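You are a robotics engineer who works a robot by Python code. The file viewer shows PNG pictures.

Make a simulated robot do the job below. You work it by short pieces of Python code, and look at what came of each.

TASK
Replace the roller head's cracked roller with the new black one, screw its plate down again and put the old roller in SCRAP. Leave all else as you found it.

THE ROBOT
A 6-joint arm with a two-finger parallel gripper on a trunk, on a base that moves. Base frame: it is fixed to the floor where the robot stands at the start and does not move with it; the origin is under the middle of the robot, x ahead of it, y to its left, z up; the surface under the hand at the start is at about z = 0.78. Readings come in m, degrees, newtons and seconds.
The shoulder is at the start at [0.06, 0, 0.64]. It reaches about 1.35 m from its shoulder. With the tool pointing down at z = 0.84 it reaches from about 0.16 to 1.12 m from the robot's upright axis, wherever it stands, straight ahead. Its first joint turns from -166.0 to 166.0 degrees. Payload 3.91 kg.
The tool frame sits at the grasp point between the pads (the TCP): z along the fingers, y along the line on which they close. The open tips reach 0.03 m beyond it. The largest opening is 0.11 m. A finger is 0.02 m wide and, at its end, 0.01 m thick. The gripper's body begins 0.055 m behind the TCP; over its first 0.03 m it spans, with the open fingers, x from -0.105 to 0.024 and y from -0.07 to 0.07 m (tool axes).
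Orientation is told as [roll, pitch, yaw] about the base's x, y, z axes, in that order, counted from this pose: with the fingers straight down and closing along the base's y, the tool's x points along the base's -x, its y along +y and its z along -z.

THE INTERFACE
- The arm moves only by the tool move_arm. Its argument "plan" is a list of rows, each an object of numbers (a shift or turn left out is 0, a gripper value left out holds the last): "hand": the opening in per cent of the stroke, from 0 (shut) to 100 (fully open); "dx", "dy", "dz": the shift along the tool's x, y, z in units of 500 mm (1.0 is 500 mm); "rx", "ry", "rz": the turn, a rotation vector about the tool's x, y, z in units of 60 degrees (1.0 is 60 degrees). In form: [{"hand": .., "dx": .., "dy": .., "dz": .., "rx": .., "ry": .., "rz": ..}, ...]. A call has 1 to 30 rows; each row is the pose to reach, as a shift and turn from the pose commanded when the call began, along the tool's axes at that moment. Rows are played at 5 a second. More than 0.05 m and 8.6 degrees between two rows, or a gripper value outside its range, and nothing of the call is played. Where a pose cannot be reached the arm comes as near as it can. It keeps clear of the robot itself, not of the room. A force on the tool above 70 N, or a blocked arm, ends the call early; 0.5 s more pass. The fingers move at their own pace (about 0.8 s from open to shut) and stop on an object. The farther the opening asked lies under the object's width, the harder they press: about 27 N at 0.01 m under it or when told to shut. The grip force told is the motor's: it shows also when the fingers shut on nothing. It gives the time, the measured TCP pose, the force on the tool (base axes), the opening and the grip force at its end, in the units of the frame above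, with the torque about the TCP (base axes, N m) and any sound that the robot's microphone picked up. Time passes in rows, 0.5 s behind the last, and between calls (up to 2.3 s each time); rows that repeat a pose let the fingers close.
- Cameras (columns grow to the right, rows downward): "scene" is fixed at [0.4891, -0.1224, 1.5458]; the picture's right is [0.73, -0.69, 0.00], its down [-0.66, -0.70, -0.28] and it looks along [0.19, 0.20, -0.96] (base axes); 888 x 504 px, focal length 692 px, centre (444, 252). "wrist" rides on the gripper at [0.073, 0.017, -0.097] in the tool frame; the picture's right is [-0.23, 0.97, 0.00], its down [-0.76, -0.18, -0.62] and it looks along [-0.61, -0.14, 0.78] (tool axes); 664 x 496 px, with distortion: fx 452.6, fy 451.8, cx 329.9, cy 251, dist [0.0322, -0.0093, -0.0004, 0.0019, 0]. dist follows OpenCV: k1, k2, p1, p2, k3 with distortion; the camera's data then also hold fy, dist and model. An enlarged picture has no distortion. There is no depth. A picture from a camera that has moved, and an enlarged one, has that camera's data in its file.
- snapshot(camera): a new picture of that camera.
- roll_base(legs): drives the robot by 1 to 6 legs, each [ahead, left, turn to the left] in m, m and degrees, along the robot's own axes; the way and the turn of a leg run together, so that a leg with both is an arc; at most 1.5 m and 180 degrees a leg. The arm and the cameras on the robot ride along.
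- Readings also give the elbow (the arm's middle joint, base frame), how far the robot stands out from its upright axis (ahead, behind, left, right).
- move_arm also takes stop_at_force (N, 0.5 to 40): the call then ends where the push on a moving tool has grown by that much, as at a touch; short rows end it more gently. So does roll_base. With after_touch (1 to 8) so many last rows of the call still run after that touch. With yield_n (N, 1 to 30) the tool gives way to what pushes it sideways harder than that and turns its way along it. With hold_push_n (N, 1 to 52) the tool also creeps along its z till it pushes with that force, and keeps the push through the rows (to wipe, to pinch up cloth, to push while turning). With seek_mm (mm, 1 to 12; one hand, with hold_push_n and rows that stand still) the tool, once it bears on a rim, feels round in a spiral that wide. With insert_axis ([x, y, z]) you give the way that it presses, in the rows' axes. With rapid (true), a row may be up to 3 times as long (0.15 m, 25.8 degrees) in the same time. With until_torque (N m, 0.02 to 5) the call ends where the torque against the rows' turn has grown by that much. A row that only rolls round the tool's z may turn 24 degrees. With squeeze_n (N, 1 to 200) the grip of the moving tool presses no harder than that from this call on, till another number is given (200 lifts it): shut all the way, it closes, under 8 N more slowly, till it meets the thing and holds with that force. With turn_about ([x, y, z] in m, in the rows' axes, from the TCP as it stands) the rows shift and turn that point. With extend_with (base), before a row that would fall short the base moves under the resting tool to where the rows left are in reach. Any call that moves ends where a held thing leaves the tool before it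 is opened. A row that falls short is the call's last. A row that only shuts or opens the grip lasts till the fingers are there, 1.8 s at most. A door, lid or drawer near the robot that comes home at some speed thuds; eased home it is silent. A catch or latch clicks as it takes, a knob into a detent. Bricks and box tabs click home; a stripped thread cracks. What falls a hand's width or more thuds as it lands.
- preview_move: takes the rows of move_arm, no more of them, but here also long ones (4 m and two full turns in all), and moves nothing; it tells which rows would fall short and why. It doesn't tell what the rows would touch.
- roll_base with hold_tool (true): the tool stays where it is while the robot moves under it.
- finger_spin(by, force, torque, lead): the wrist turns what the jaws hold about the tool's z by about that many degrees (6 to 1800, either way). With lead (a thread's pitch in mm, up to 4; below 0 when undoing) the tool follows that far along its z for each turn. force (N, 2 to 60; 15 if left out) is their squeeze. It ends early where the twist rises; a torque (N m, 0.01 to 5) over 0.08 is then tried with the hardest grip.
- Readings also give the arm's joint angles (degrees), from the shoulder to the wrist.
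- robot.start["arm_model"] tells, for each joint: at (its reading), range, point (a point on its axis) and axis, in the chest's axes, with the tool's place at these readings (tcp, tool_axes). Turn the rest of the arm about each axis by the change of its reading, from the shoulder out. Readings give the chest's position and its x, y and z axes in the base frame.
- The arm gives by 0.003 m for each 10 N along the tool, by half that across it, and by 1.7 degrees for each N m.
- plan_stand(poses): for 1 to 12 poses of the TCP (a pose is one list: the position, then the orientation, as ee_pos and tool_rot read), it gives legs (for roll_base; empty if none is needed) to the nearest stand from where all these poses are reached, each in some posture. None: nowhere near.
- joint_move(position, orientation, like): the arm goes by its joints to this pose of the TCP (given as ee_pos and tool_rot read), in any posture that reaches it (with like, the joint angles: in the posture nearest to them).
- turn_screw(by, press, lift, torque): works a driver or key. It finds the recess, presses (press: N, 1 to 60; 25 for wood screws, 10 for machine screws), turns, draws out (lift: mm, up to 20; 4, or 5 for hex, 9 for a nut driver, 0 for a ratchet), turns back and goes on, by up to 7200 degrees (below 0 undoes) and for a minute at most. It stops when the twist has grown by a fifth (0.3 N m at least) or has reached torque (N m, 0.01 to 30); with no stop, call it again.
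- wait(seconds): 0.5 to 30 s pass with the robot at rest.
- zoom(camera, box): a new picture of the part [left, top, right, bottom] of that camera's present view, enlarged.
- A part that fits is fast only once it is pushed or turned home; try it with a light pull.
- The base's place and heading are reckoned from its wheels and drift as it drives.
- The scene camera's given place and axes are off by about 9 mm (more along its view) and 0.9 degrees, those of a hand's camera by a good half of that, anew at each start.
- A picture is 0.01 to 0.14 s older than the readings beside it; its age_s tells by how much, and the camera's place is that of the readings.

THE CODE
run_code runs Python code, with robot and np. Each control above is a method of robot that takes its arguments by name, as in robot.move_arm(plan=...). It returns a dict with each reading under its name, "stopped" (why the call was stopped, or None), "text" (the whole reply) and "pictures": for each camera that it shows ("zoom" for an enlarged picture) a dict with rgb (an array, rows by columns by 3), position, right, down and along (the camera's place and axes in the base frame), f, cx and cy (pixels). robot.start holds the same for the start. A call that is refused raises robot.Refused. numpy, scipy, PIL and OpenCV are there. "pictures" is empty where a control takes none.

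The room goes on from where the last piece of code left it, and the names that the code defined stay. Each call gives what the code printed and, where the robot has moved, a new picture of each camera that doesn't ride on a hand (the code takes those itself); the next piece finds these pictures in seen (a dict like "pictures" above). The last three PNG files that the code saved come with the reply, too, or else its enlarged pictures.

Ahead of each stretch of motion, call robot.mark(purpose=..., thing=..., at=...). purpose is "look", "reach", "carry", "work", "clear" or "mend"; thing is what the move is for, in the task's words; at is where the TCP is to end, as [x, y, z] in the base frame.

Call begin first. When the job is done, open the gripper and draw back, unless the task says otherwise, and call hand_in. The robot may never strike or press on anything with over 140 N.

Request:
begin()

```text
The code runs in /workdir/runs/start0.
clock: 0.0
ee_pos: [0.6753, 0.0325, 0.9598]
tool_rot: [0.0, 0.0, 0.0]
wrist_force: [0.3, 0.4, 0.3]
wrist_torque: [-0.01, 0.01, -0.03]
gripper_width: 0.11
grasp_force: 0.1
joint angles: [-3.1, 1.9, 0.0, 99.5, 0.0, 78.4, 3.1]
elbow: [0.1248, 0.0068, 1.2347]
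robot x, y, heading: [-0.0012, -0.0007, 0.1]
stands out: [0.794, 0.305, 0.305, 0.305]
chest position: [0.0615, -0.0, 0.6397]
chest axes: [[1.0, 0.0, -0.0032], [0.0, 1.0, -0.0001], [0.0032, 0.0001, 1.0]]
at 0 s; pictures: scene
```

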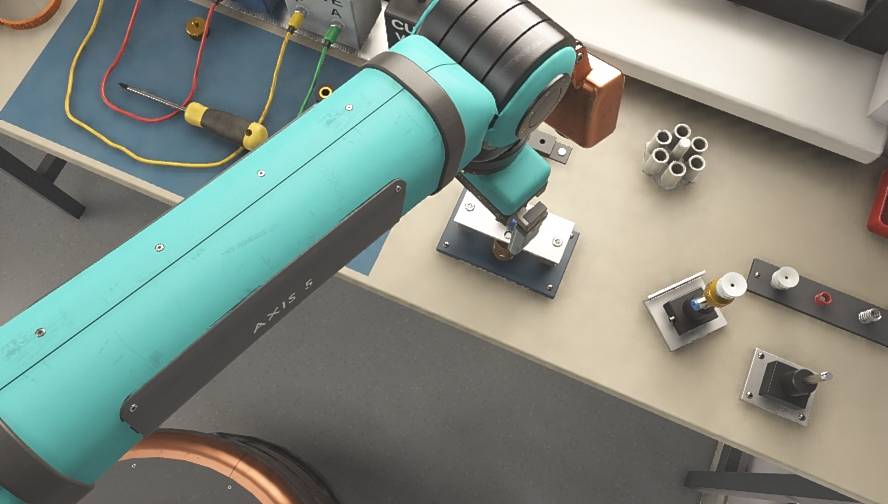

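```python
print(robot.start.keys())
for k,v in robot.start.items():
    if k!='pictures': print(k, v)
from PIL import Image
r=robot.snapshot(camera='wrist')
p=r['pictures']['wrist']
print({k:v for k,v in p.items() if k!='rgb'})
Image.fromarray(p['rgb']).save('w0.png')
r=robot.zoom(camera='scene',box=[420,120,620,310]); Image.fromarray(r['pictures']['zoom']['rgb']).save('z0.png')
print({k:v for k,v in r['pictures']['zoom'].items() if k!='rgb'})
r=robot.zoom(camera='scene',box=[630,230,888,440]); Image.fromarray(r['pictures']['zoom']['rgb']).save('z1.png')
```

```text
dict_keys(['stopped', 'text', 'clock', 'ee_pos', 'tool_rot', 'wrist_force', 'wrist_torque', 'gripper_width', 'grasp_force', 'joint angles', 'elbow', 'robot x, y, heading', 'stands out', 'chest position', 'chest axes', 'pictures', 'arm_model'])
stopped None
text clock: 0.0
ee_pos: [0.6753, 0.0325, 0.9598]
tool_rot: [0.0, 0.0, 0.0]
wrist_force: [0.3, 0.4, 0.3]
wrist_torque: [-0.01, 0.01, -0.03]
gripper_width: 0.11
grasp_force: 0.1
joint angles: [-3.1, 1.9, 0.0, 99.5, 0.0, 78.4, 3.1]
elbow: [0.1248, 0.0068, 1.2347]
robot x, y, heading: [-0.0012, -0.0007, 0.1]
stands out: [0.794, 0.305, 0.305, 0.305]
chest position: [0.0615, -0.0, 0.6397]
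chest axes: [[1.0, 0.0, -0.0032], [0.0, 1.0, -0.0001], [0.0032, 0.0001, 1.0]]
clock 0.0
ee_pos [0.6753, 0.0325, 0.9598]
tool_rot [0.0, 0.0, 0.0]
wrist_force [0.3, 0.4, 0.3]
wrist_torque [-0.01, 0.01, -0.03]
gripper_width 0.11
grasp_force 0.1
joint angles [-3.1, 1.9, 0.0, 99.5, 0.0, 78.4, 3.1]
elbow [0.1248, 0.0068, 1.2347]
robot x, y, heading [-0.0012, -0.0007, 0.1]
stands out [0.794, 0.305, 0.305, 0.305]
chest position [0.0615, -0.0, 0.6397]
chest axes [[1.0, 0.0, -0.0032], [0.0, 1.0, -0.0001], [0.0032, 0.0001, 1.0]]
arm_model {'at': [-3.07, 1.94, 0.0, 99.5, 0.0, 78.4, 3.07], 'range': [[-164.0, 164.0], [-84.0, 118.0], [0.0, 0.0], [2.0, 147.0], [-164.0, 164.0], [-115.0, 115.0], [-172.0, 172.0]], 'point': [[-0.0016, -0.0001, -0.1493], [-0.002, -0.0001, 0.0007], [0.0034, 0.0002, 0.1785], [0.0623, 0.0034, 0.5918], [0.2428, 0.0131, 0.603], [0.6072, 0.0326, 0.5303], [0.6076, 0.0326, 0.4603]], 'axis': [[0.0032, 0.0001, -1.0], [-0.0535, 0.9986, -0.0001], [0.0, 0.0, 0.0], [-0.0535, 0.9986, -0.0001], [0.9793, 0.0525, -0.1953], [-0.0535, 0.9986, -0.0001], [0.0059, 0.0002, -1.0]], 'slides': [False, False, False, False, False, False, False], 'tcp': [0.6084, 0.0326, 0.3253], 'tool_axes': [[-1.0, 0.0, -0.0059], [0.0, 1.0, 0.0002], [0.0059, 0.0002, -1.0]]}
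{'position': array([0.6014, 0.0506, 1.0569]), 'right': array([ 2.270e-01,  9.739e-01, -4.000e-04]), 'down': array([ 0.7616, -0.1773,  0.6233]), 'along': array([ 0.607 , -0.1418, -0.782 ]), 'f': 452.6, 'cx': 329.9, 'cy': 251.0, 'fy': 451.8, 'dist': array([ 0.0322, -0.0093, -0.0004,  0.0019,  0.    ]), 'model': 'radial', 'age_s': 0.13}
{'position': array([ 0.4891, -0.1224,  1.5458]), 'right': array([ 0.7271, -0.6866,  0.    ]), 'down': array([-0.659 , -0.6979, -0.2804]), 'along': array([ 0.1925,  0.2038, -0.9599]), 'f': 1836.6, 'cx': 242.4, 'cy': 350.1, 'age_s': 0.128}
at 0 s; pictures: w0.png, z0.png, z1.png
```

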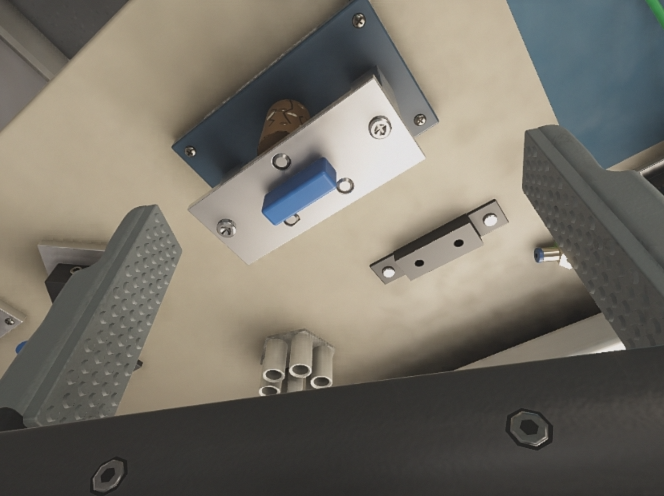

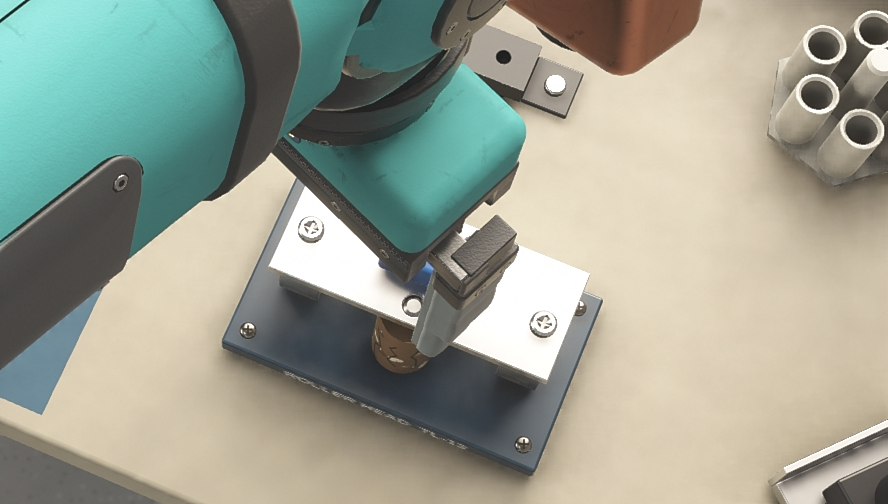

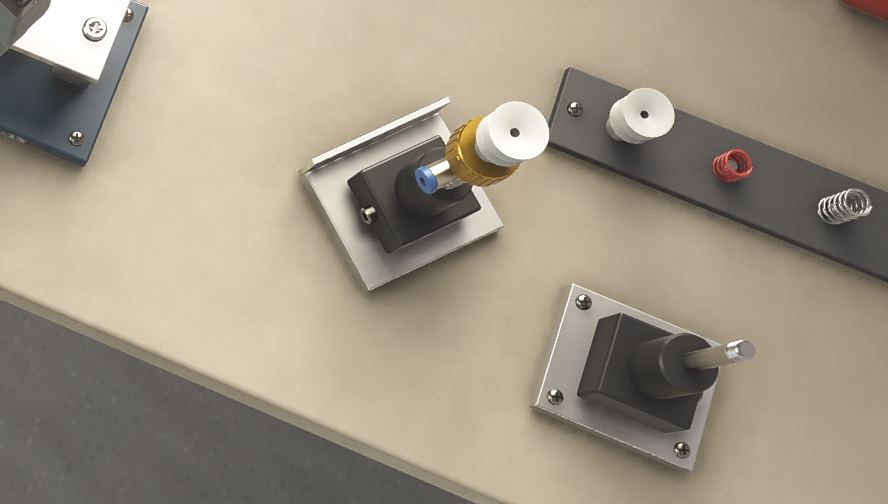

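```python
def Z(cam,box,name):
    r=robot.zoom(camera=cam,box=box); p=r['pictures']['zoom']; Image.fromarray(p['rgb']).save(name); return p
Z('scene',[80,0,400,190],'z0.png');Z('scene',[300,0,620,180],'z1.png');Z('scene',[600,0,888,260],'z2.png')
```

```text
at 0 s; pictures: z0.png, z1.png, z2.png
```

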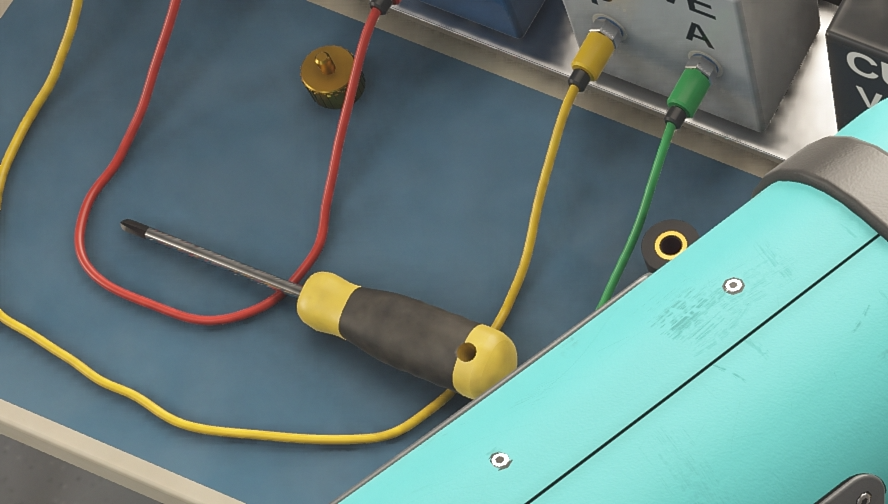

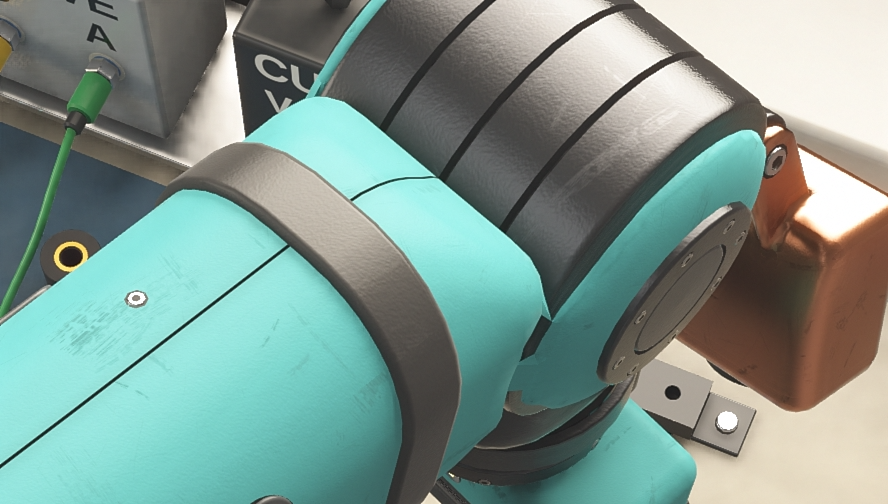

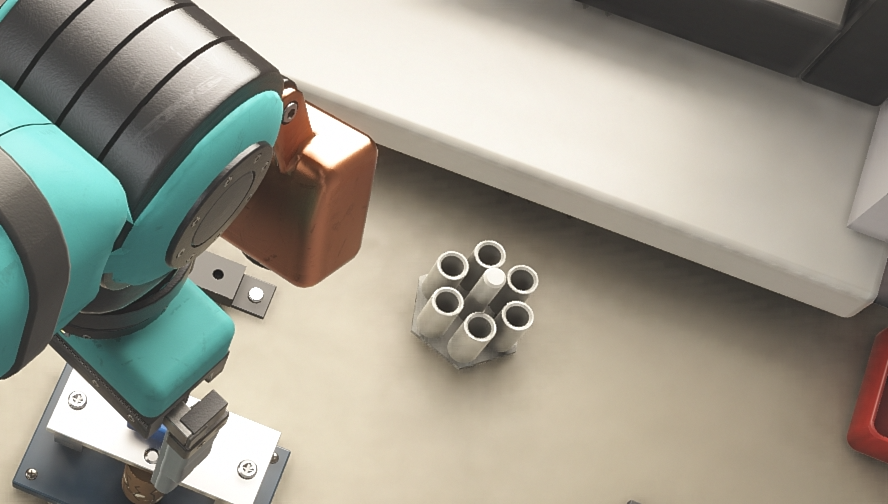

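```python
Z('wrist',[160,0,460,280],'z0.png');Z('wrist',[350,150,664,380],'z1.png');Z('wrist',[0,200,360,440],'z2.png')
```

```text
at 0 s; pictures: z0.png, z1.png, z2.png
```

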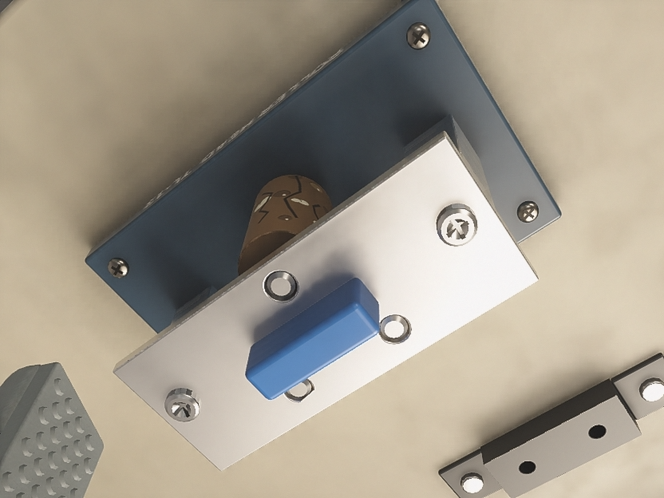

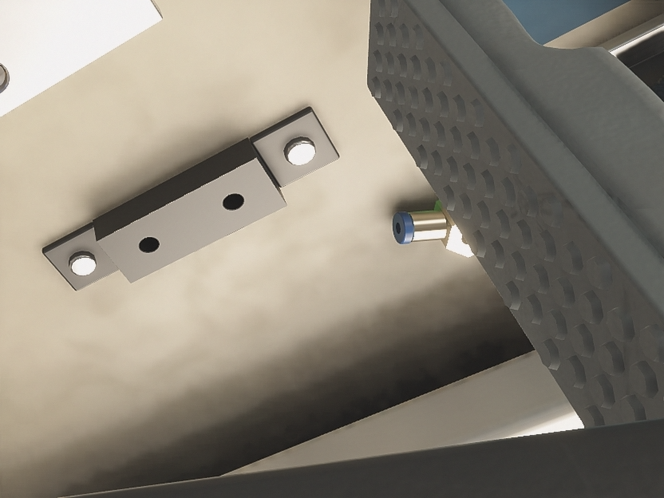

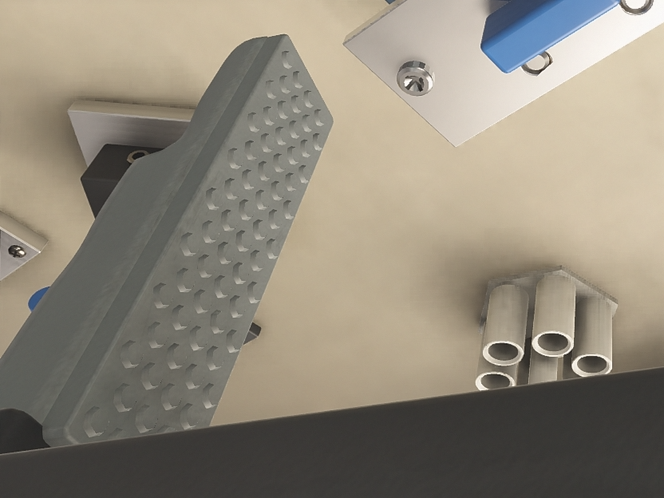

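```python
import cv2, pickle
from scipy.spatial.transform import Rotation as Rot, Slerp
np.set_printoptions(precision=4,suppress=True)
R0=np.diag([-1.,1,-1])
def RR(rpy): return Rot.from_euler('xyz',rpy,degrees=True).as_matrix()@R0
def rpy_of(R): return Rot.from_matrix(R@R0.T).as_euler('xyz',degrees=True)
def ray(p,u,v):
    if 'dist' in p and p.get('dist') is not None:
        K=np.array([[p['f'],0,p['cx']],[0,p['fy'],p['cy']],[0,0,1]])
        x,y=cv2.undistortPoints(np.array([[[u,v]]],float),K,np.array(p['dist']))[0,0]
    else: x,y=(u-p['cx'])/p['f'],(v-p['cy'])/p.get('fy',p['f'])
    d=np.array(p['along'])+x*np.array(p['right'])+y*np.array(p['down'])
    return np.array(p['position']),d/np.linalg.norm(d)
def onz(p,u,v,z):
    o,d=ray(p,u,v); return o+d*(z-o[2])/d[2]
def tri(rs):
    A=sum(np.eye(3)-np.outer(d,d) for o,d in rs); b=sum((np.eye(3)-np.outer(d,d))@o for o,d in rs)
    X=np.linalg.solve(A,b); return X,[round(float(np.linalg.norm(np.cross(X-o,d))),4) for o,d in rs]
def proj(p,X):
    d=np.array(X)-p['position']; z=d@p['along']; x,y=d@p['right']/z,d@p['down']/z
    if p.get('dist') is not None:
        k1,k2,p1,p2,_=p['dist']; r2=x*x+y*y; s=1+k1*r2+k2*r2*r2
        x,y=x*s+2*p1*x*y+p2*(r2+2*x*x), y*s+p1*(r2+2*y*y)+2*p2*x*y
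    return np.array([p['cx']+p['f']*x,p['cy']+p.get('fy',p['f'])*y])
S={'r':robot.start}
def show(r):
    S['r']=r
    print('t',r['clock'],'pos',r['ee_pos'],'rot',r['tool_rot'],'F',r['wrist_force'],'T',r['wrist_torque'],'w',r['gripper_width'],'g',r['grasp_force'],'j',r['joint angles'],'stopped',r['stopped'])
    ex={k:v for k,v in r.items() if k not in robot.start}
    if ex: print(ex)
    return r
def cur(): return np.array(S['r']['ee_pos']),RR(S['r']['tool_rot'])
PICS={}
def Z(cam,box,name,save=True):
    r=robot.zoom(camera=cam,box=[int(round(b)) for b in box]); p=r['pictures']['zoom']; p['cam']=cam; p['tcp']=cur(); PICS[name]=p
    if save: Image.fromarray(p['rgb']).save(name+'.png')
    return p
def SN(cam,name,save=True):
    r=robot.snapshot(camera=cam); p=r['pictures'][cam]; p['cam']=cam; p['tcp']=cur(); PICS[name]=p; S[cam]=p
    if save: Image.fromarray(p['rgb']).save(name+'.png')
    return p
def ZA(cam,X,name,k=6,save=True):
    p=S[cam]; H,W=p['rgb'].shape[:2]; u,v=proj(p,X); w,h=W/k,H/k
    l=np.clip(u-w/2,0,W-w); t=np.clip(v-h/2,0,H-h)
    return Z(cam,[l,t,l+w,t+h],name,save)
s0=SN('scene','s0',False); w0=SN('wrist','w0',False)
print(robot.snapshot(camera='wrist').keys())
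for n,a,b in [('screwL',(470,206),(380,127)),('screwR',(557,242),(226,228)),('base FL',(446,244),(360,20)),('base FR',(550,287),(191,152)),('holder boltR',(562,152),(388,272)),('holeR',(542.5,141.5),(419,263))]:
    print(n,*tri([ray(s0,*a),ray(w0,*b)]))
for n,a in [('roller',(325,93)),('drv tip',(120,85)),('drv end',(267,140)),('red',(880,210)),('edge1',(0,125)),('edge2',(860,500)),('plate',(305,108))]:
    print(n,onz(s0,*a,0.79))
```

```text
dict_keys(['stopped', 'text', 'taken', 'pictures'])
screwL [0.6925 0.0502 0.839 ] [0.0064, 0.0064]
screwR [ 0.7303 -0.0446  0.8437] [0.0061, 0.0061]
base FL [0.6637 0.0539 0.7437] [0.0049, 0.0049]
base FR [ 0.7075 -0.0711  0.7799] [0.0057, 0.0057]
holder boltR [0.8286 0.0365 0.7963] [0.0067, 0.0067]
holeR [0.8162 0.0594 0.8071] [0.0066, 0.0066]
roller [0.6738 0.2845 0.79  ]
drv tip [0.4986 0.465  0.79  ]
drv end [0.5827 0.2844 0.79  ]
red [ 1.0424 -0.2717  0.79  ]
edge1 [0.3619 0.5199 0.79  ]
edge2 [ 0.7695 -0.4493  0.79  ]
plate [0.643  0.2857 0.79  ]
at 0 s; pictures: none, as the robot has not moved
```

```python
def rows_of(poses,base=None):
    p0,Rb=base if base is not None else cur(); rows=[]
    for q in poses:
        p,R=q[0],q[1]; d=Rb.T@(np.array(p)-p0)/0.5; rv=Rot.from_matrix(Rb.T@R).as_rotvec(degrees=True)/60
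        row=dict(dx=float(d[0]),dy=float(d[1]),dz=float(d[2]),rx=float(rv[0]),ry=float(rv[1]),rz=float(rv[2]))
        if len(q)>2 and q[2] is not None: row['hand']=float(np.clip(q[2],0,100))
        rows.append(row)
    return rows
def path(wps,step=0.035,ang=7.0,base=None,blend=0.03,ease=True):
    """wps: list of (pos,R or None,hand or None); corners rounded, eased at both ends"""
    p0,Rb=base if base is not None else cur()
    P=[p0];Rs=[Rb];H=[None]
    for w in wps:
        P.append(np.array(w[0],float)); Rs.append(Rs[-1] if len(w)<2 or w[1] is None else w[1]); H.append(w[2] if len(w)>2 else None)
    L=[max(np.linalg.norm(P[i+1]-P[i])/step,Rot.from_matrix(Rs[i].T@Rs[i+1]).magnitude()*57.3/ang,1e-3) for i in range(len(wps))]
    T=np.r_[0,np.cumsum(L)]; sl=Slerp(T,Rot.from_matrix(np.array(Rs))); P=np.array(P)
    lin=lambda t: np.array([np.interp(t,T,P[:,k]) for k in range(3)])
    def pos(t):
        for i in range(1,len(T)-1):
            b=min(blend/step,L[i-1]/2,L[i]/2)
            if b>1e-6 and abs(t-T[i])<b:
                s=(t-T[i]+b)/(2*b); return (1-s)**2*lin(T[i]-b)+2*s*(1-s)*P[i]+s*s*lin(T[i]+b)
        return lin(t)
    tot=T[-1]
    if ease:
        n=max(2,int(np.ceil(tot+1.0))); w=np.ones(n); w[0]=w[-1]=0.5
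    else: n=max(1,int(np.ceil(tot))); w=np.ones(n)
    ts=np.minimum(np.cumsum(w)/w.sum()*tot,tot); out=[]
    for t in ts:
        i=min(int(np.searchsorted(T,t-1e-9)),len(T)-1)
        out.append((pos(t),sl(t).as_matrix(),H[max(i,1)]))
    return out
def go(wps,step=0.035,ang=7.0,blend=0.03,tail=[],ease=True,base=None,**kw):
    ps=path(wps,step,ang,base,blend,ease)+list(tail)
    assert len(ps)<=30,len(ps)
    r=robot.move_arm(plan=rows_of(ps,base),**kw); S['cmd']=(ps[-1][0],ps[-1][1])
    for c,p in r['pictures'].items(): S[c]=p
    return show(r)
def pv(wps,**k):
    r=robot.preview_move(plan=rows_of(wps)); print(r['text'])
def mark(p,t,at): robot.mark(purpose=p,thing=t,at=[float(a) for a in at])
tgt=[0.53,0.22,1.07]
mark('look','screwdriver and new roller',tgt)
go([(tgt,RR([0,0,0]))])
SN('wrist','w1');
```

```text
t 3.2 pos [0.5273, 0.2207, 1.0716] rot [0.0, 0.1, 0.0] F [0.4, -0.4, -1.1] T [0.02, 0.0, -0.01] w 0.11 g 0.1 j [-25.3, -7.6, 0.0, 97.8, 0.0, 89.8, 25.3] stopped None
{"joints allow a turn about the tool's z of": [140.0, -190.0]}
at 3 s; pictures: scene, w1.png
```

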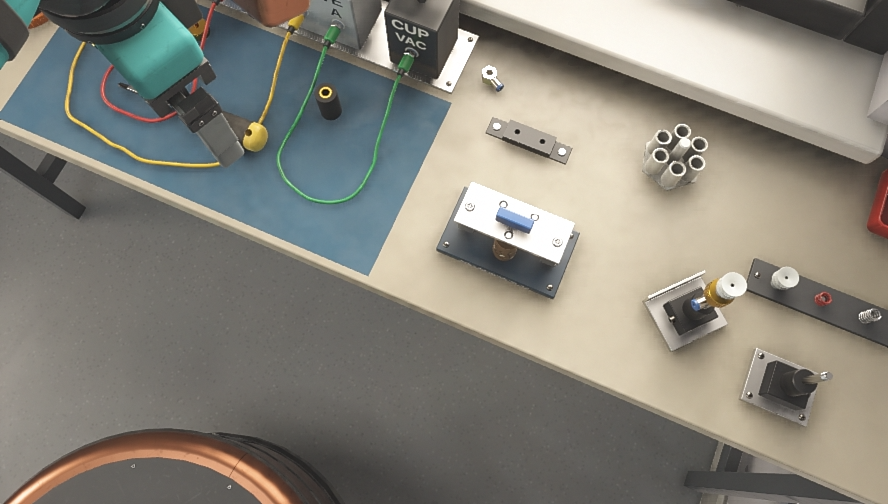

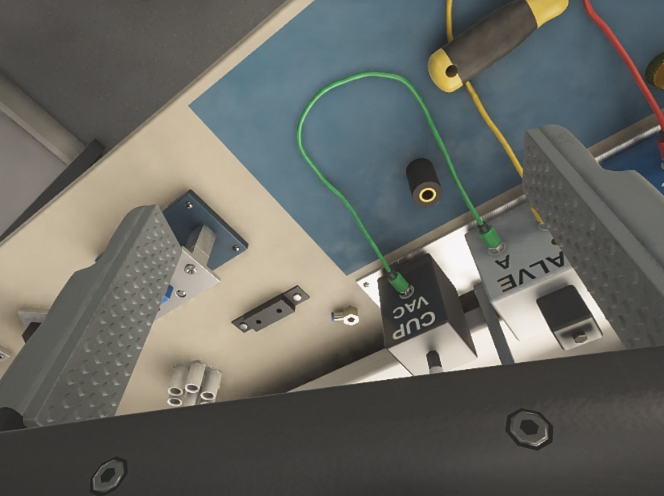

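```python
s1=SN('scene','s1',False)
Z('scene',[430,175,590,300],'s1_head');Z('scene',[600,110,760,200],'s1_tubes');Z('scene',[450,50,610,170],'s1_holder')
print(S['r']['text'])
```

```text
clock: 3.2
ee_pos: [0.5273, 0.2207, 1.0716]
tool_rot: [0.0, 0.1, 0.0]
wrist_force: [0.4, -0.4, -1.1]
wrist_torque: [0.02, 0.0, -0.01]
gripper_width: 0.11
grasp_force: 0.1
joint angles: [-25.3, -7.6, 0.0, 97.8, 0.0, 89.8, 25.3]
elbow: [0.031, -0.0136, 1.2317]
joints allow a turn about the tool's z of: [140.0, -190.0]
robot x, y, heading: [-0.0012, -0.0007, 0.1]
stands out: [0.648, 0.305, 0.305, 0.305]
chest position: [0.0628, -0.0006, 0.6384]
chest axes: [[1.0, 0.0, -0.0022], [0.0, 1.0, -0.0006], [0.0022, 0.0006, 1.0]]
at 3 s; pictures: s1_head.png, s1_tubes.png, s1_holder.png
```

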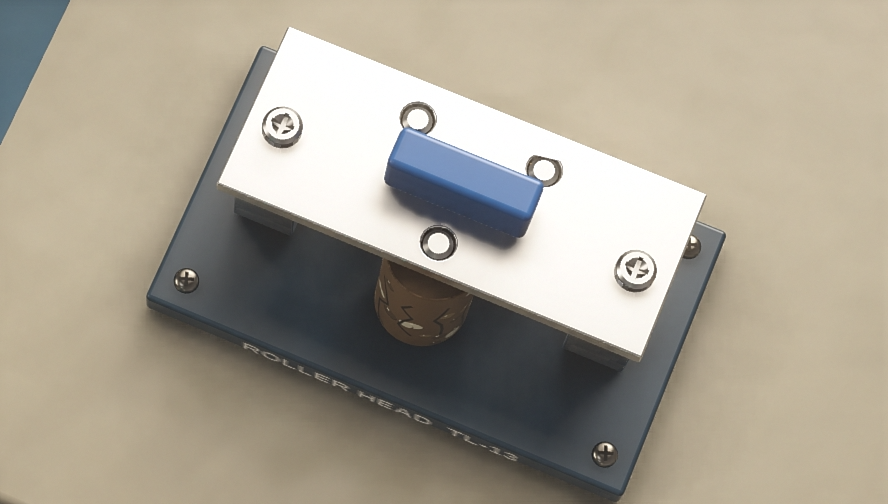

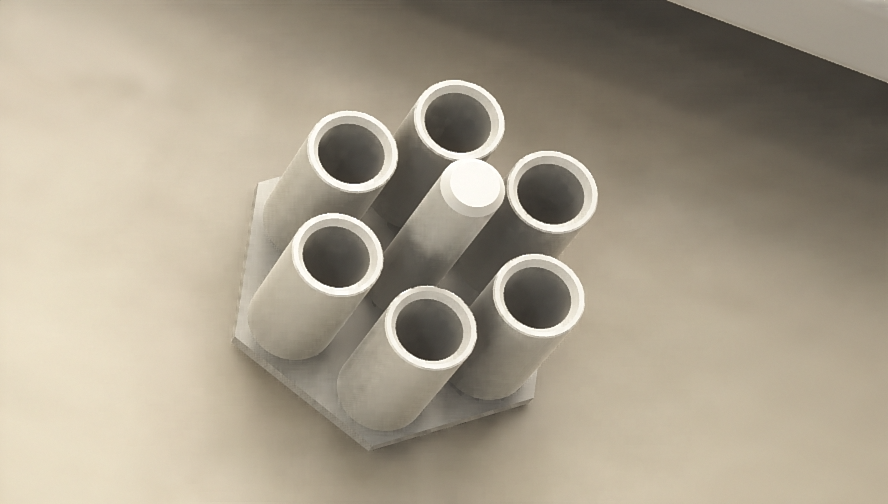

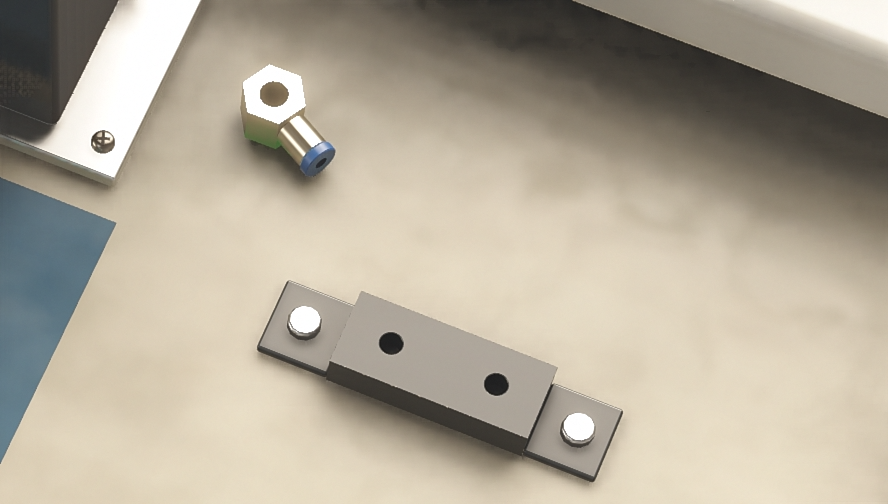

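```python
Z('wrist',[410,0,590,120],'w1_drv');Z('wrist',[370,140,481,223],'w1_roller');Z('scene',[740,150,888,260],'s1_red')
```

```text
at 3 s; pictures: w1_drv.png, w1_roller.png, s1_red.png
```

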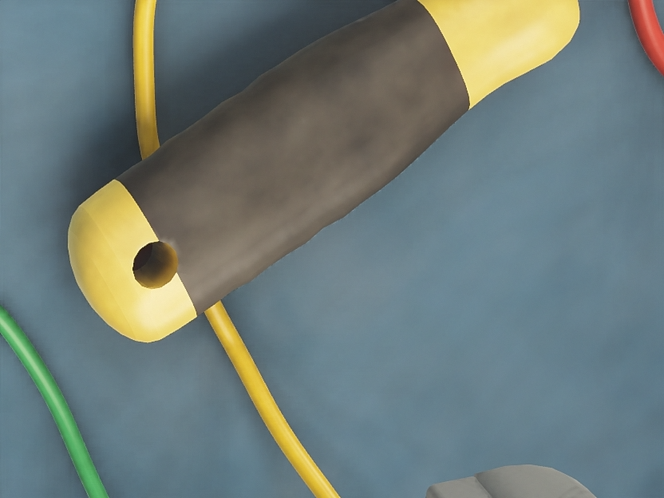

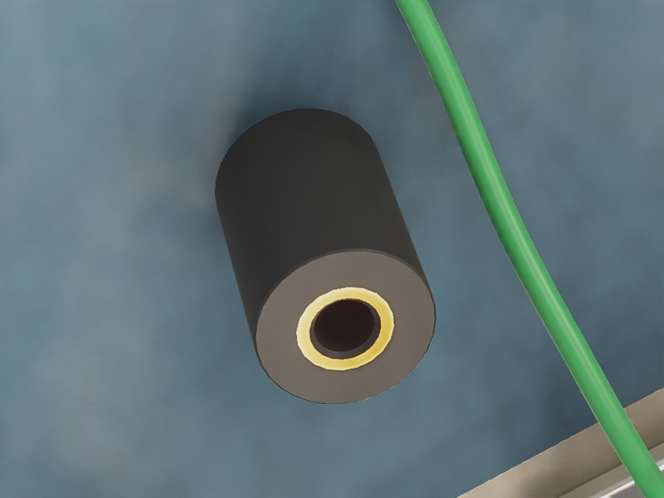

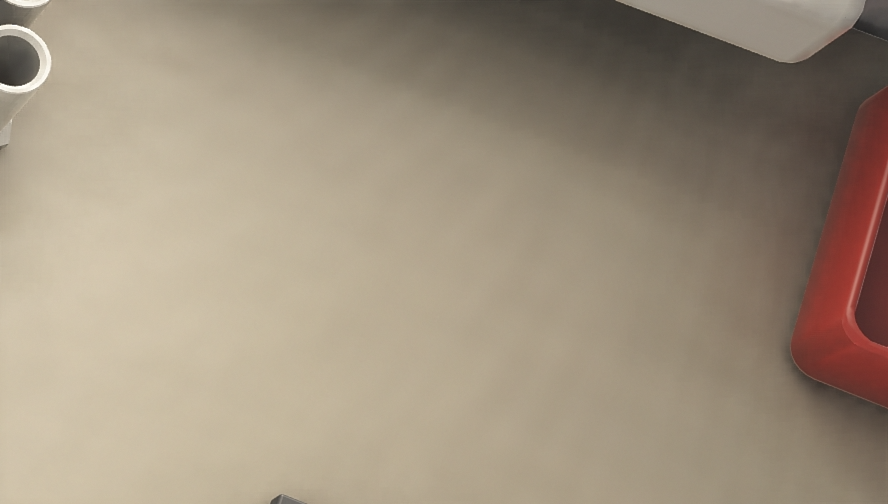

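```python
tgt=[0.58,0.14,1.16]
pv([(tgt,RR([0,-20,-38]))])
mark('look','SCRAP and a driver stand',tgt)
go([(tgt,RR([0,-20,-38]))])
SN('wrist','w2');s2=SN('scene','s2',False)
Z('scene',[0,0,148,84],'s2_tl');
```

```text
every row is in reach
t 5.3 pos [0.5804, 0.1387, 1.1592] rot [0.2, -20.0, -38.0] F [0.8, 0.4, 0.4] T [0.01, 0.0, 0.02] w 0.11 g 0.0 j [-21.4, -8.3, 0.0, 90.3, -17.0, 87.3, 58.6] stopped None
{"joints allow a turn about the tool's z of": [110.0, -230.0]}
at 5 s; pictures: scene, w2.png, s2_tl.png
```

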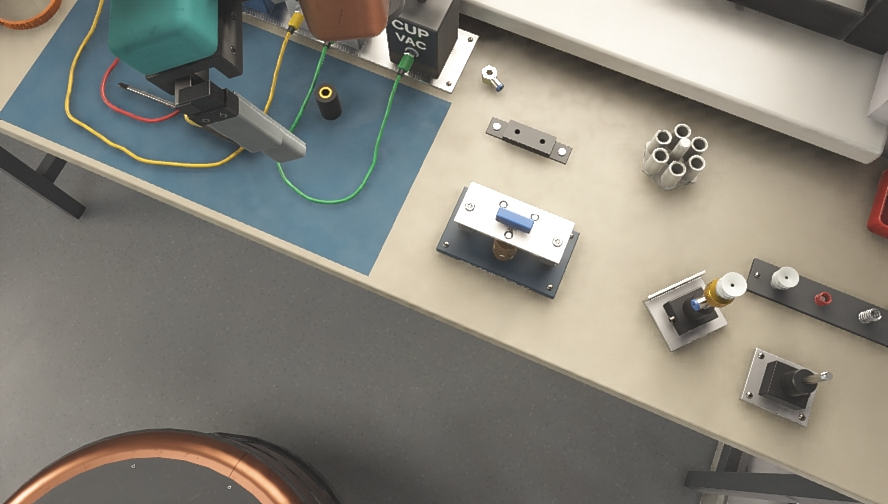

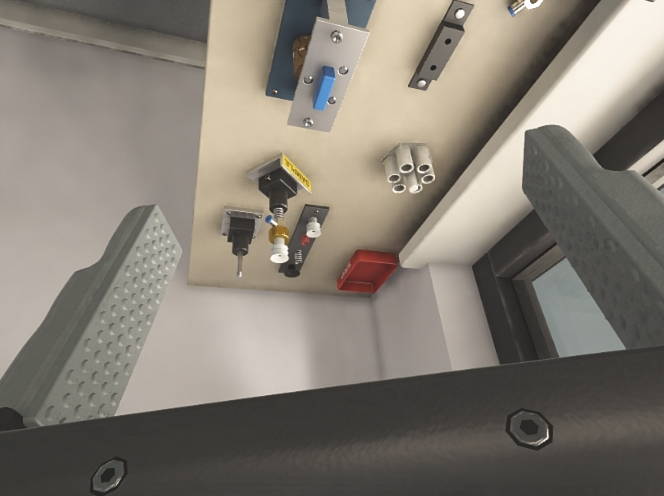

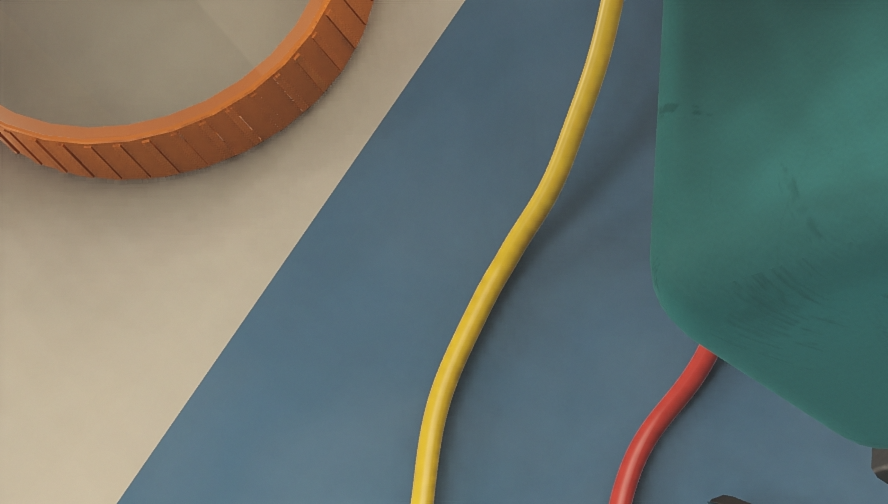

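```python
Z('wrist',[310,228,421,311],'w2_bin');Z('wrist',[200,140,400,290],'w2_right');Z('wrist',[260,0,480,165],'w2_head');Z('wrist',[355,125,466,208],'w2_tubes',False);
```

```text
at 5 s; pictures: w2_bin.png, w2_right.png, w2_head.png
```

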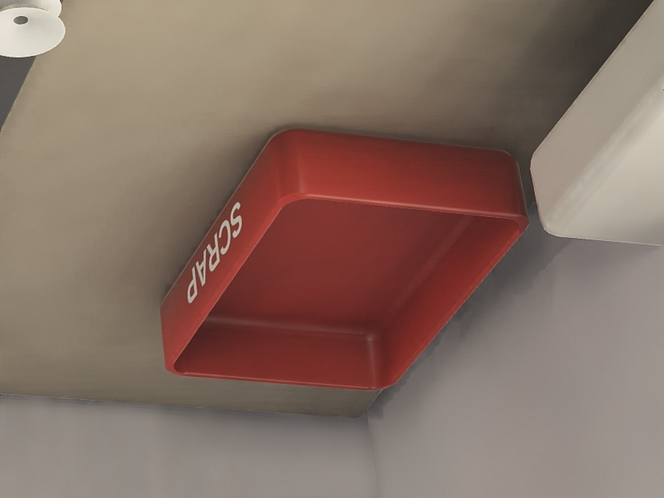

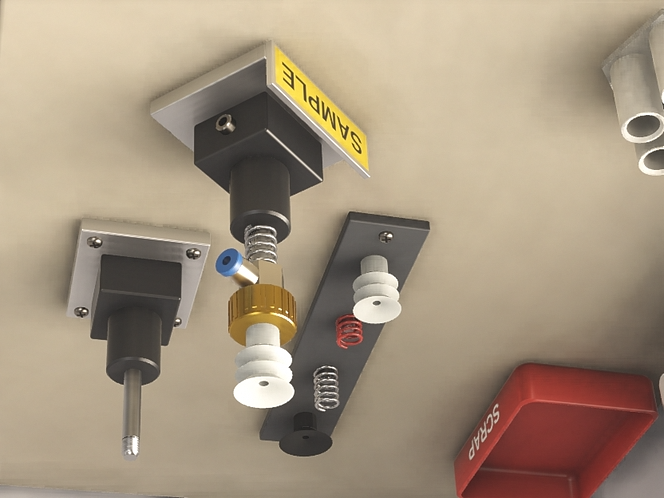

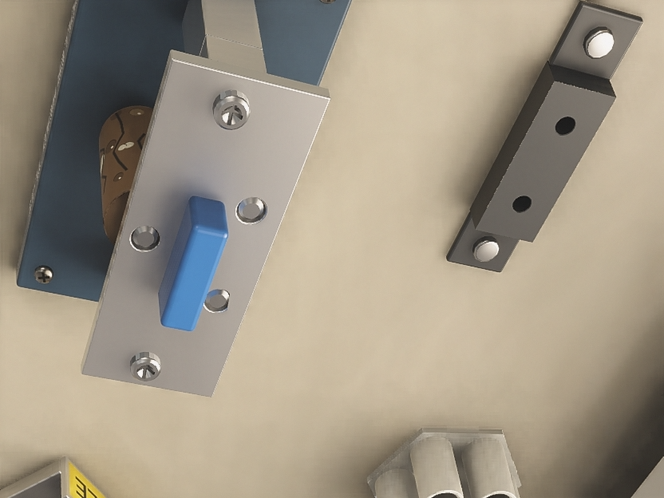

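```python
for i,(u,v) in enumerate([(335,45),(312,105),(440,45)]): Z('wrist',[u-55,v-41,u+56,v+42],f'w2_c{i}',False)
tgt=[0.60,0.17,1.08]
pv([(tgt,RR([0,-15,108]))])
mark('look','screwdriver',tgt)
go([(tgt,RR([0,-15,108]))],ang=8.3)
SN('wrist','w3');s3=SN('scene','s3',False)
```

```text
every row is in reach
t 9.6 pos [0.6001, 0.1711, 1.0811] rot [0.0, -14.6, 108.2] F [-0.3, -0.7, -0.6] T [0.03, 0.01, 0.02] w 0.11 g 0.0 j [-12.3, -2.7, 0.0, 92.7, 14.5, 91.3, -95.6] stopped None
{"joints allow a turn about the tool's z of": [260.0, -70.0]}
at 10 s; pictures: scene, w3.png
```

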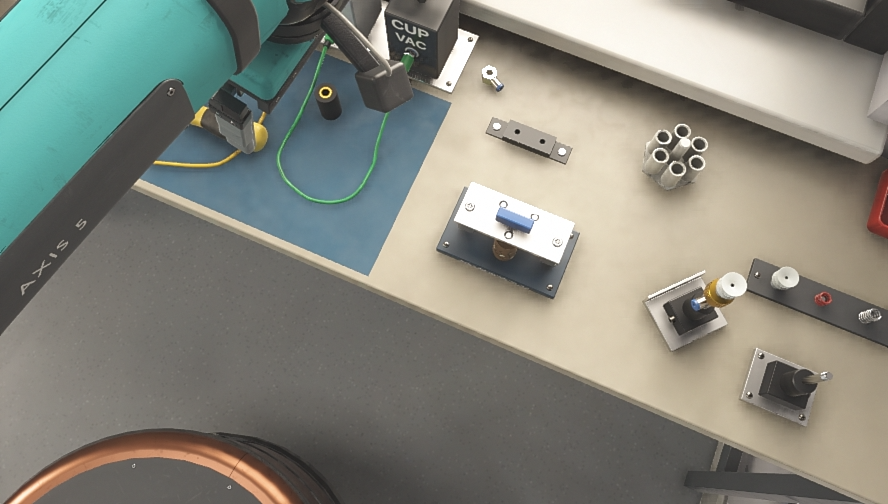

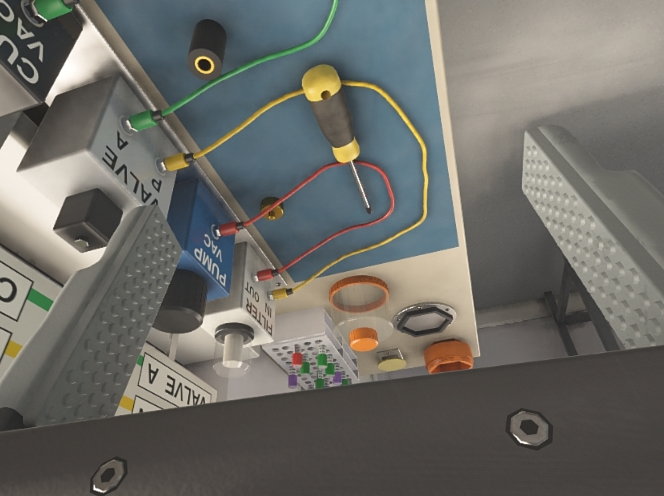

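```python
Z('wrist',[260,260,490,400],'w3_left');Z('wrist',[230,55,450,220],'w3_drv');Z('wrist',[305,145,416,228],'w3_tip');Z('wrist',[150,10,261,93],'w3_roller',False);Z('wrist',[270,55,381,138],'w3_butt',False);
```

```text
at 10 s; pictures: w3_left.png, w3_drv.png, w3_tip.png
```

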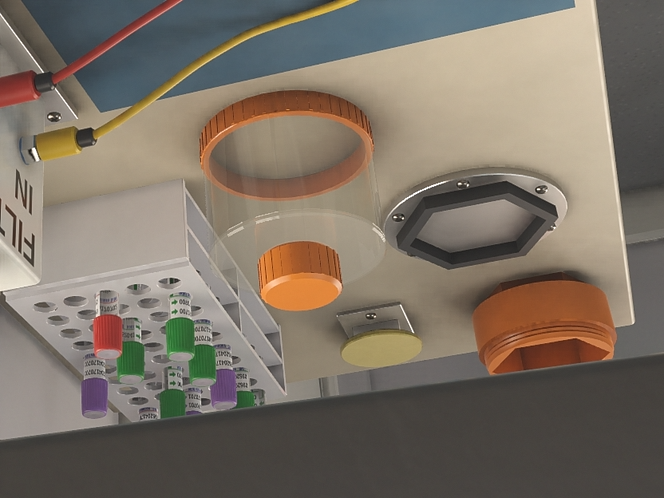

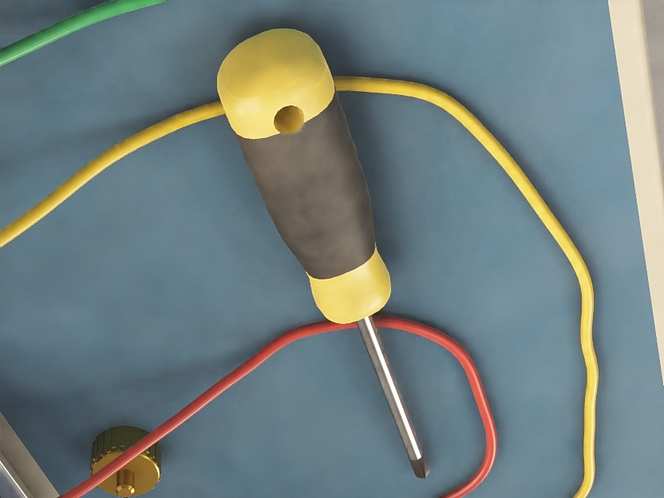

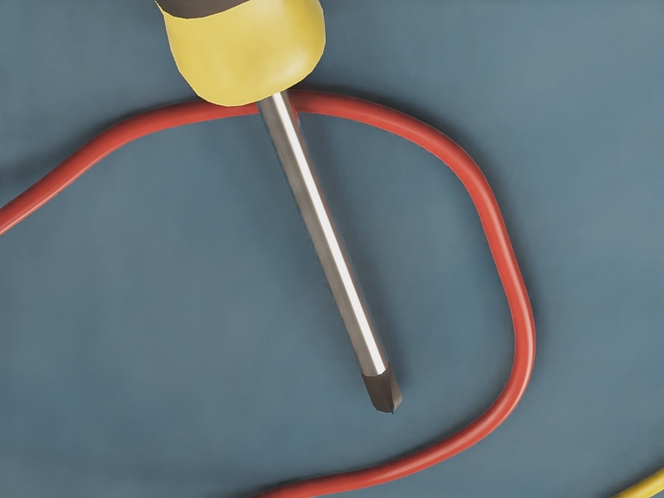

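```python
def camR(p): return np.array([p['right'],p['down'],p['along']]).T
for n in ['w0','w1','w2','w3']:
    p=PICS[n]; t,R=p['tcp']; print(n,R.T@(p['position']-t), Rot.from_matrix(R.T@camR(p)).as_rotvec(degrees=True), p['position'])
for n in ['w3_left','w3_drv','w3_tip']:
    p=PICS[n]; print(p['position'],p['along'],p['f'],p['cx'],p['cy'],p['rgb'].shape)
def crop(name,u,v,r=24,k=8):
    im=PICS[name]['rgb']; M=np.array([[k,0,-(u-r)*k],[0,k,-(v-r)*k]],float)
    o=cv2.warpAffine(im,M,(2*r*k,2*r*k),flags=cv2.INTER_CUBIC).copy()
    c=r*k; cv2.drawMarker(o,(c,c),(255,0,255),cv2.MARKER_CROSS,14,1); cv2.putText(o,f'{name} {u:.1f},{v:.1f}',(2,12),0,0.4,(255,0,0),1); return o
def sheet(items,name,cols=5,r=12,k=8):
    ims=[crop(*it,r=r,k=k) for it in items]
    while len(ims)%cols: ims.append(np.zeros_like(ims[0]))
    Image.fromarray(np.vstack([np.hstack(ims[i:i+cols]) for i in range(0,len(ims),cols)])).save(name+'.png')
sheet([('w0',*a) for a in [(380,127),(226,228),(281,161),(345,185),(419,263),(459,243),(388,272),(490,219),(360,20),(191,152),(420,120),(425,156),(249,265),(188,209),(373,76)]]+[('w1',*a) for a in [(190,269),(181,293),(258,321),(280,311),(243,327),(297,297),(236,247),(189,205),(352,319),(366,284)]],'sh')
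```

```text
w0 [ 0.0739  0.0181 -0.0971] [-27.393  -34.5518  98.7306] [0.6014 0.0506 1.0569]
w1 [ 0.0727  0.0167 -0.0969] [-27.5623 -34.5073  98.667 ] [0.4548 0.2374 1.1686]
w2 [ 0.0736  0.0169 -0.0979] [-27.3387 -34.3493  98.7098] [0.5097 0.215  1.2261]
w3 [ 0.0737  0.0184 -0.0957] [-27.3346 -34.5896  98.8157] [0.6124 0.0747 1.1551]
[0.6124 0.0747 1.1551] [-0.1089  0.7895 -0.604 ] 1311.6 202.5 20.2 (498, 664, 3)
[0.6124 0.0747 1.1551] [-0.1089  0.7895 -0.604 ] 1369.4 301.9 590.8 (498, 664, 3)
[0.6124 0.0747 1.1551] [-0.1089  0.7895 -0.604 ] 2711.1 149.3 635.2 (498, 664, 3)
at 10 s; pictures: sh.png
```

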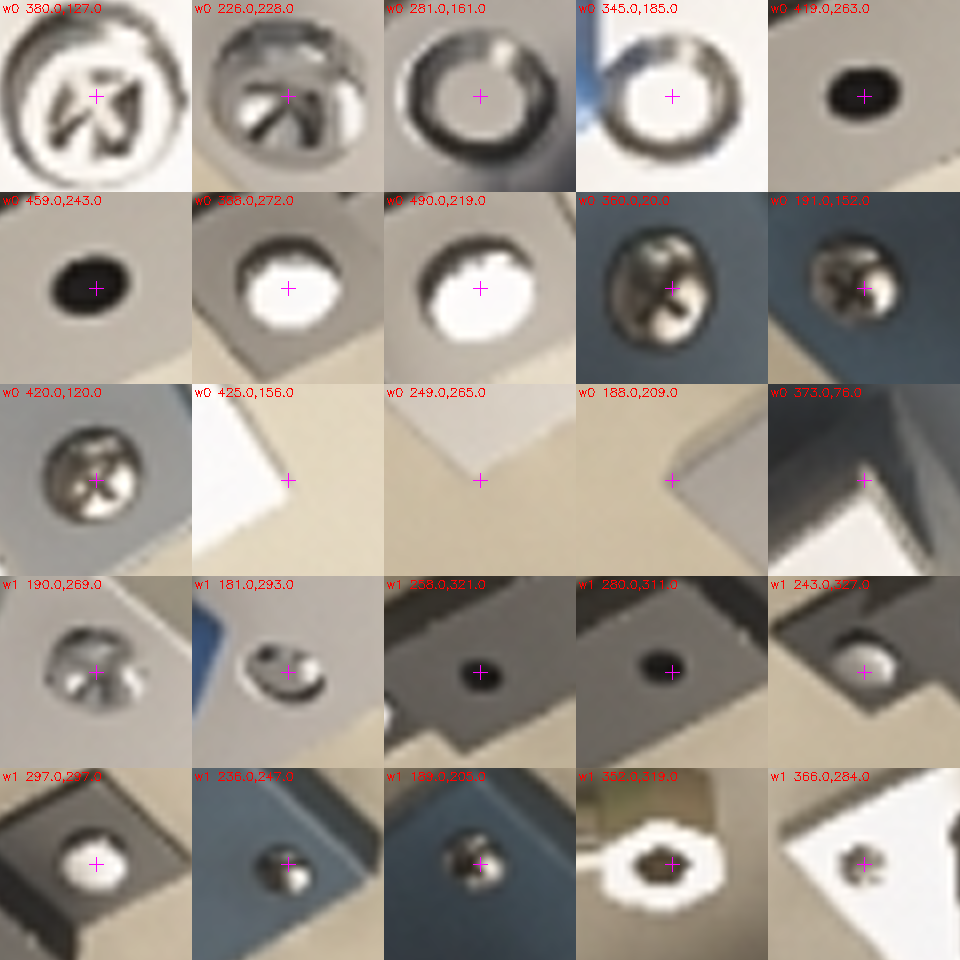

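```python
ZA('scene',[0.67,0.28,0.80],'s3_roller')
Image.fromarray(PICS['w3_roller']['rgb']).save('w3_roller.png')
a=Z('wrist',[110,190,221,273],'fingL',False);b=Z('wrist',[490,115,601,198],'fingR',False)
Image.fromarray(np.hstack([a['rgb'],b['rgb']])).save('fing.png')
```

```text
at 10 s; pictures: s3_roller.png, w3_roller.png, fing.png
```

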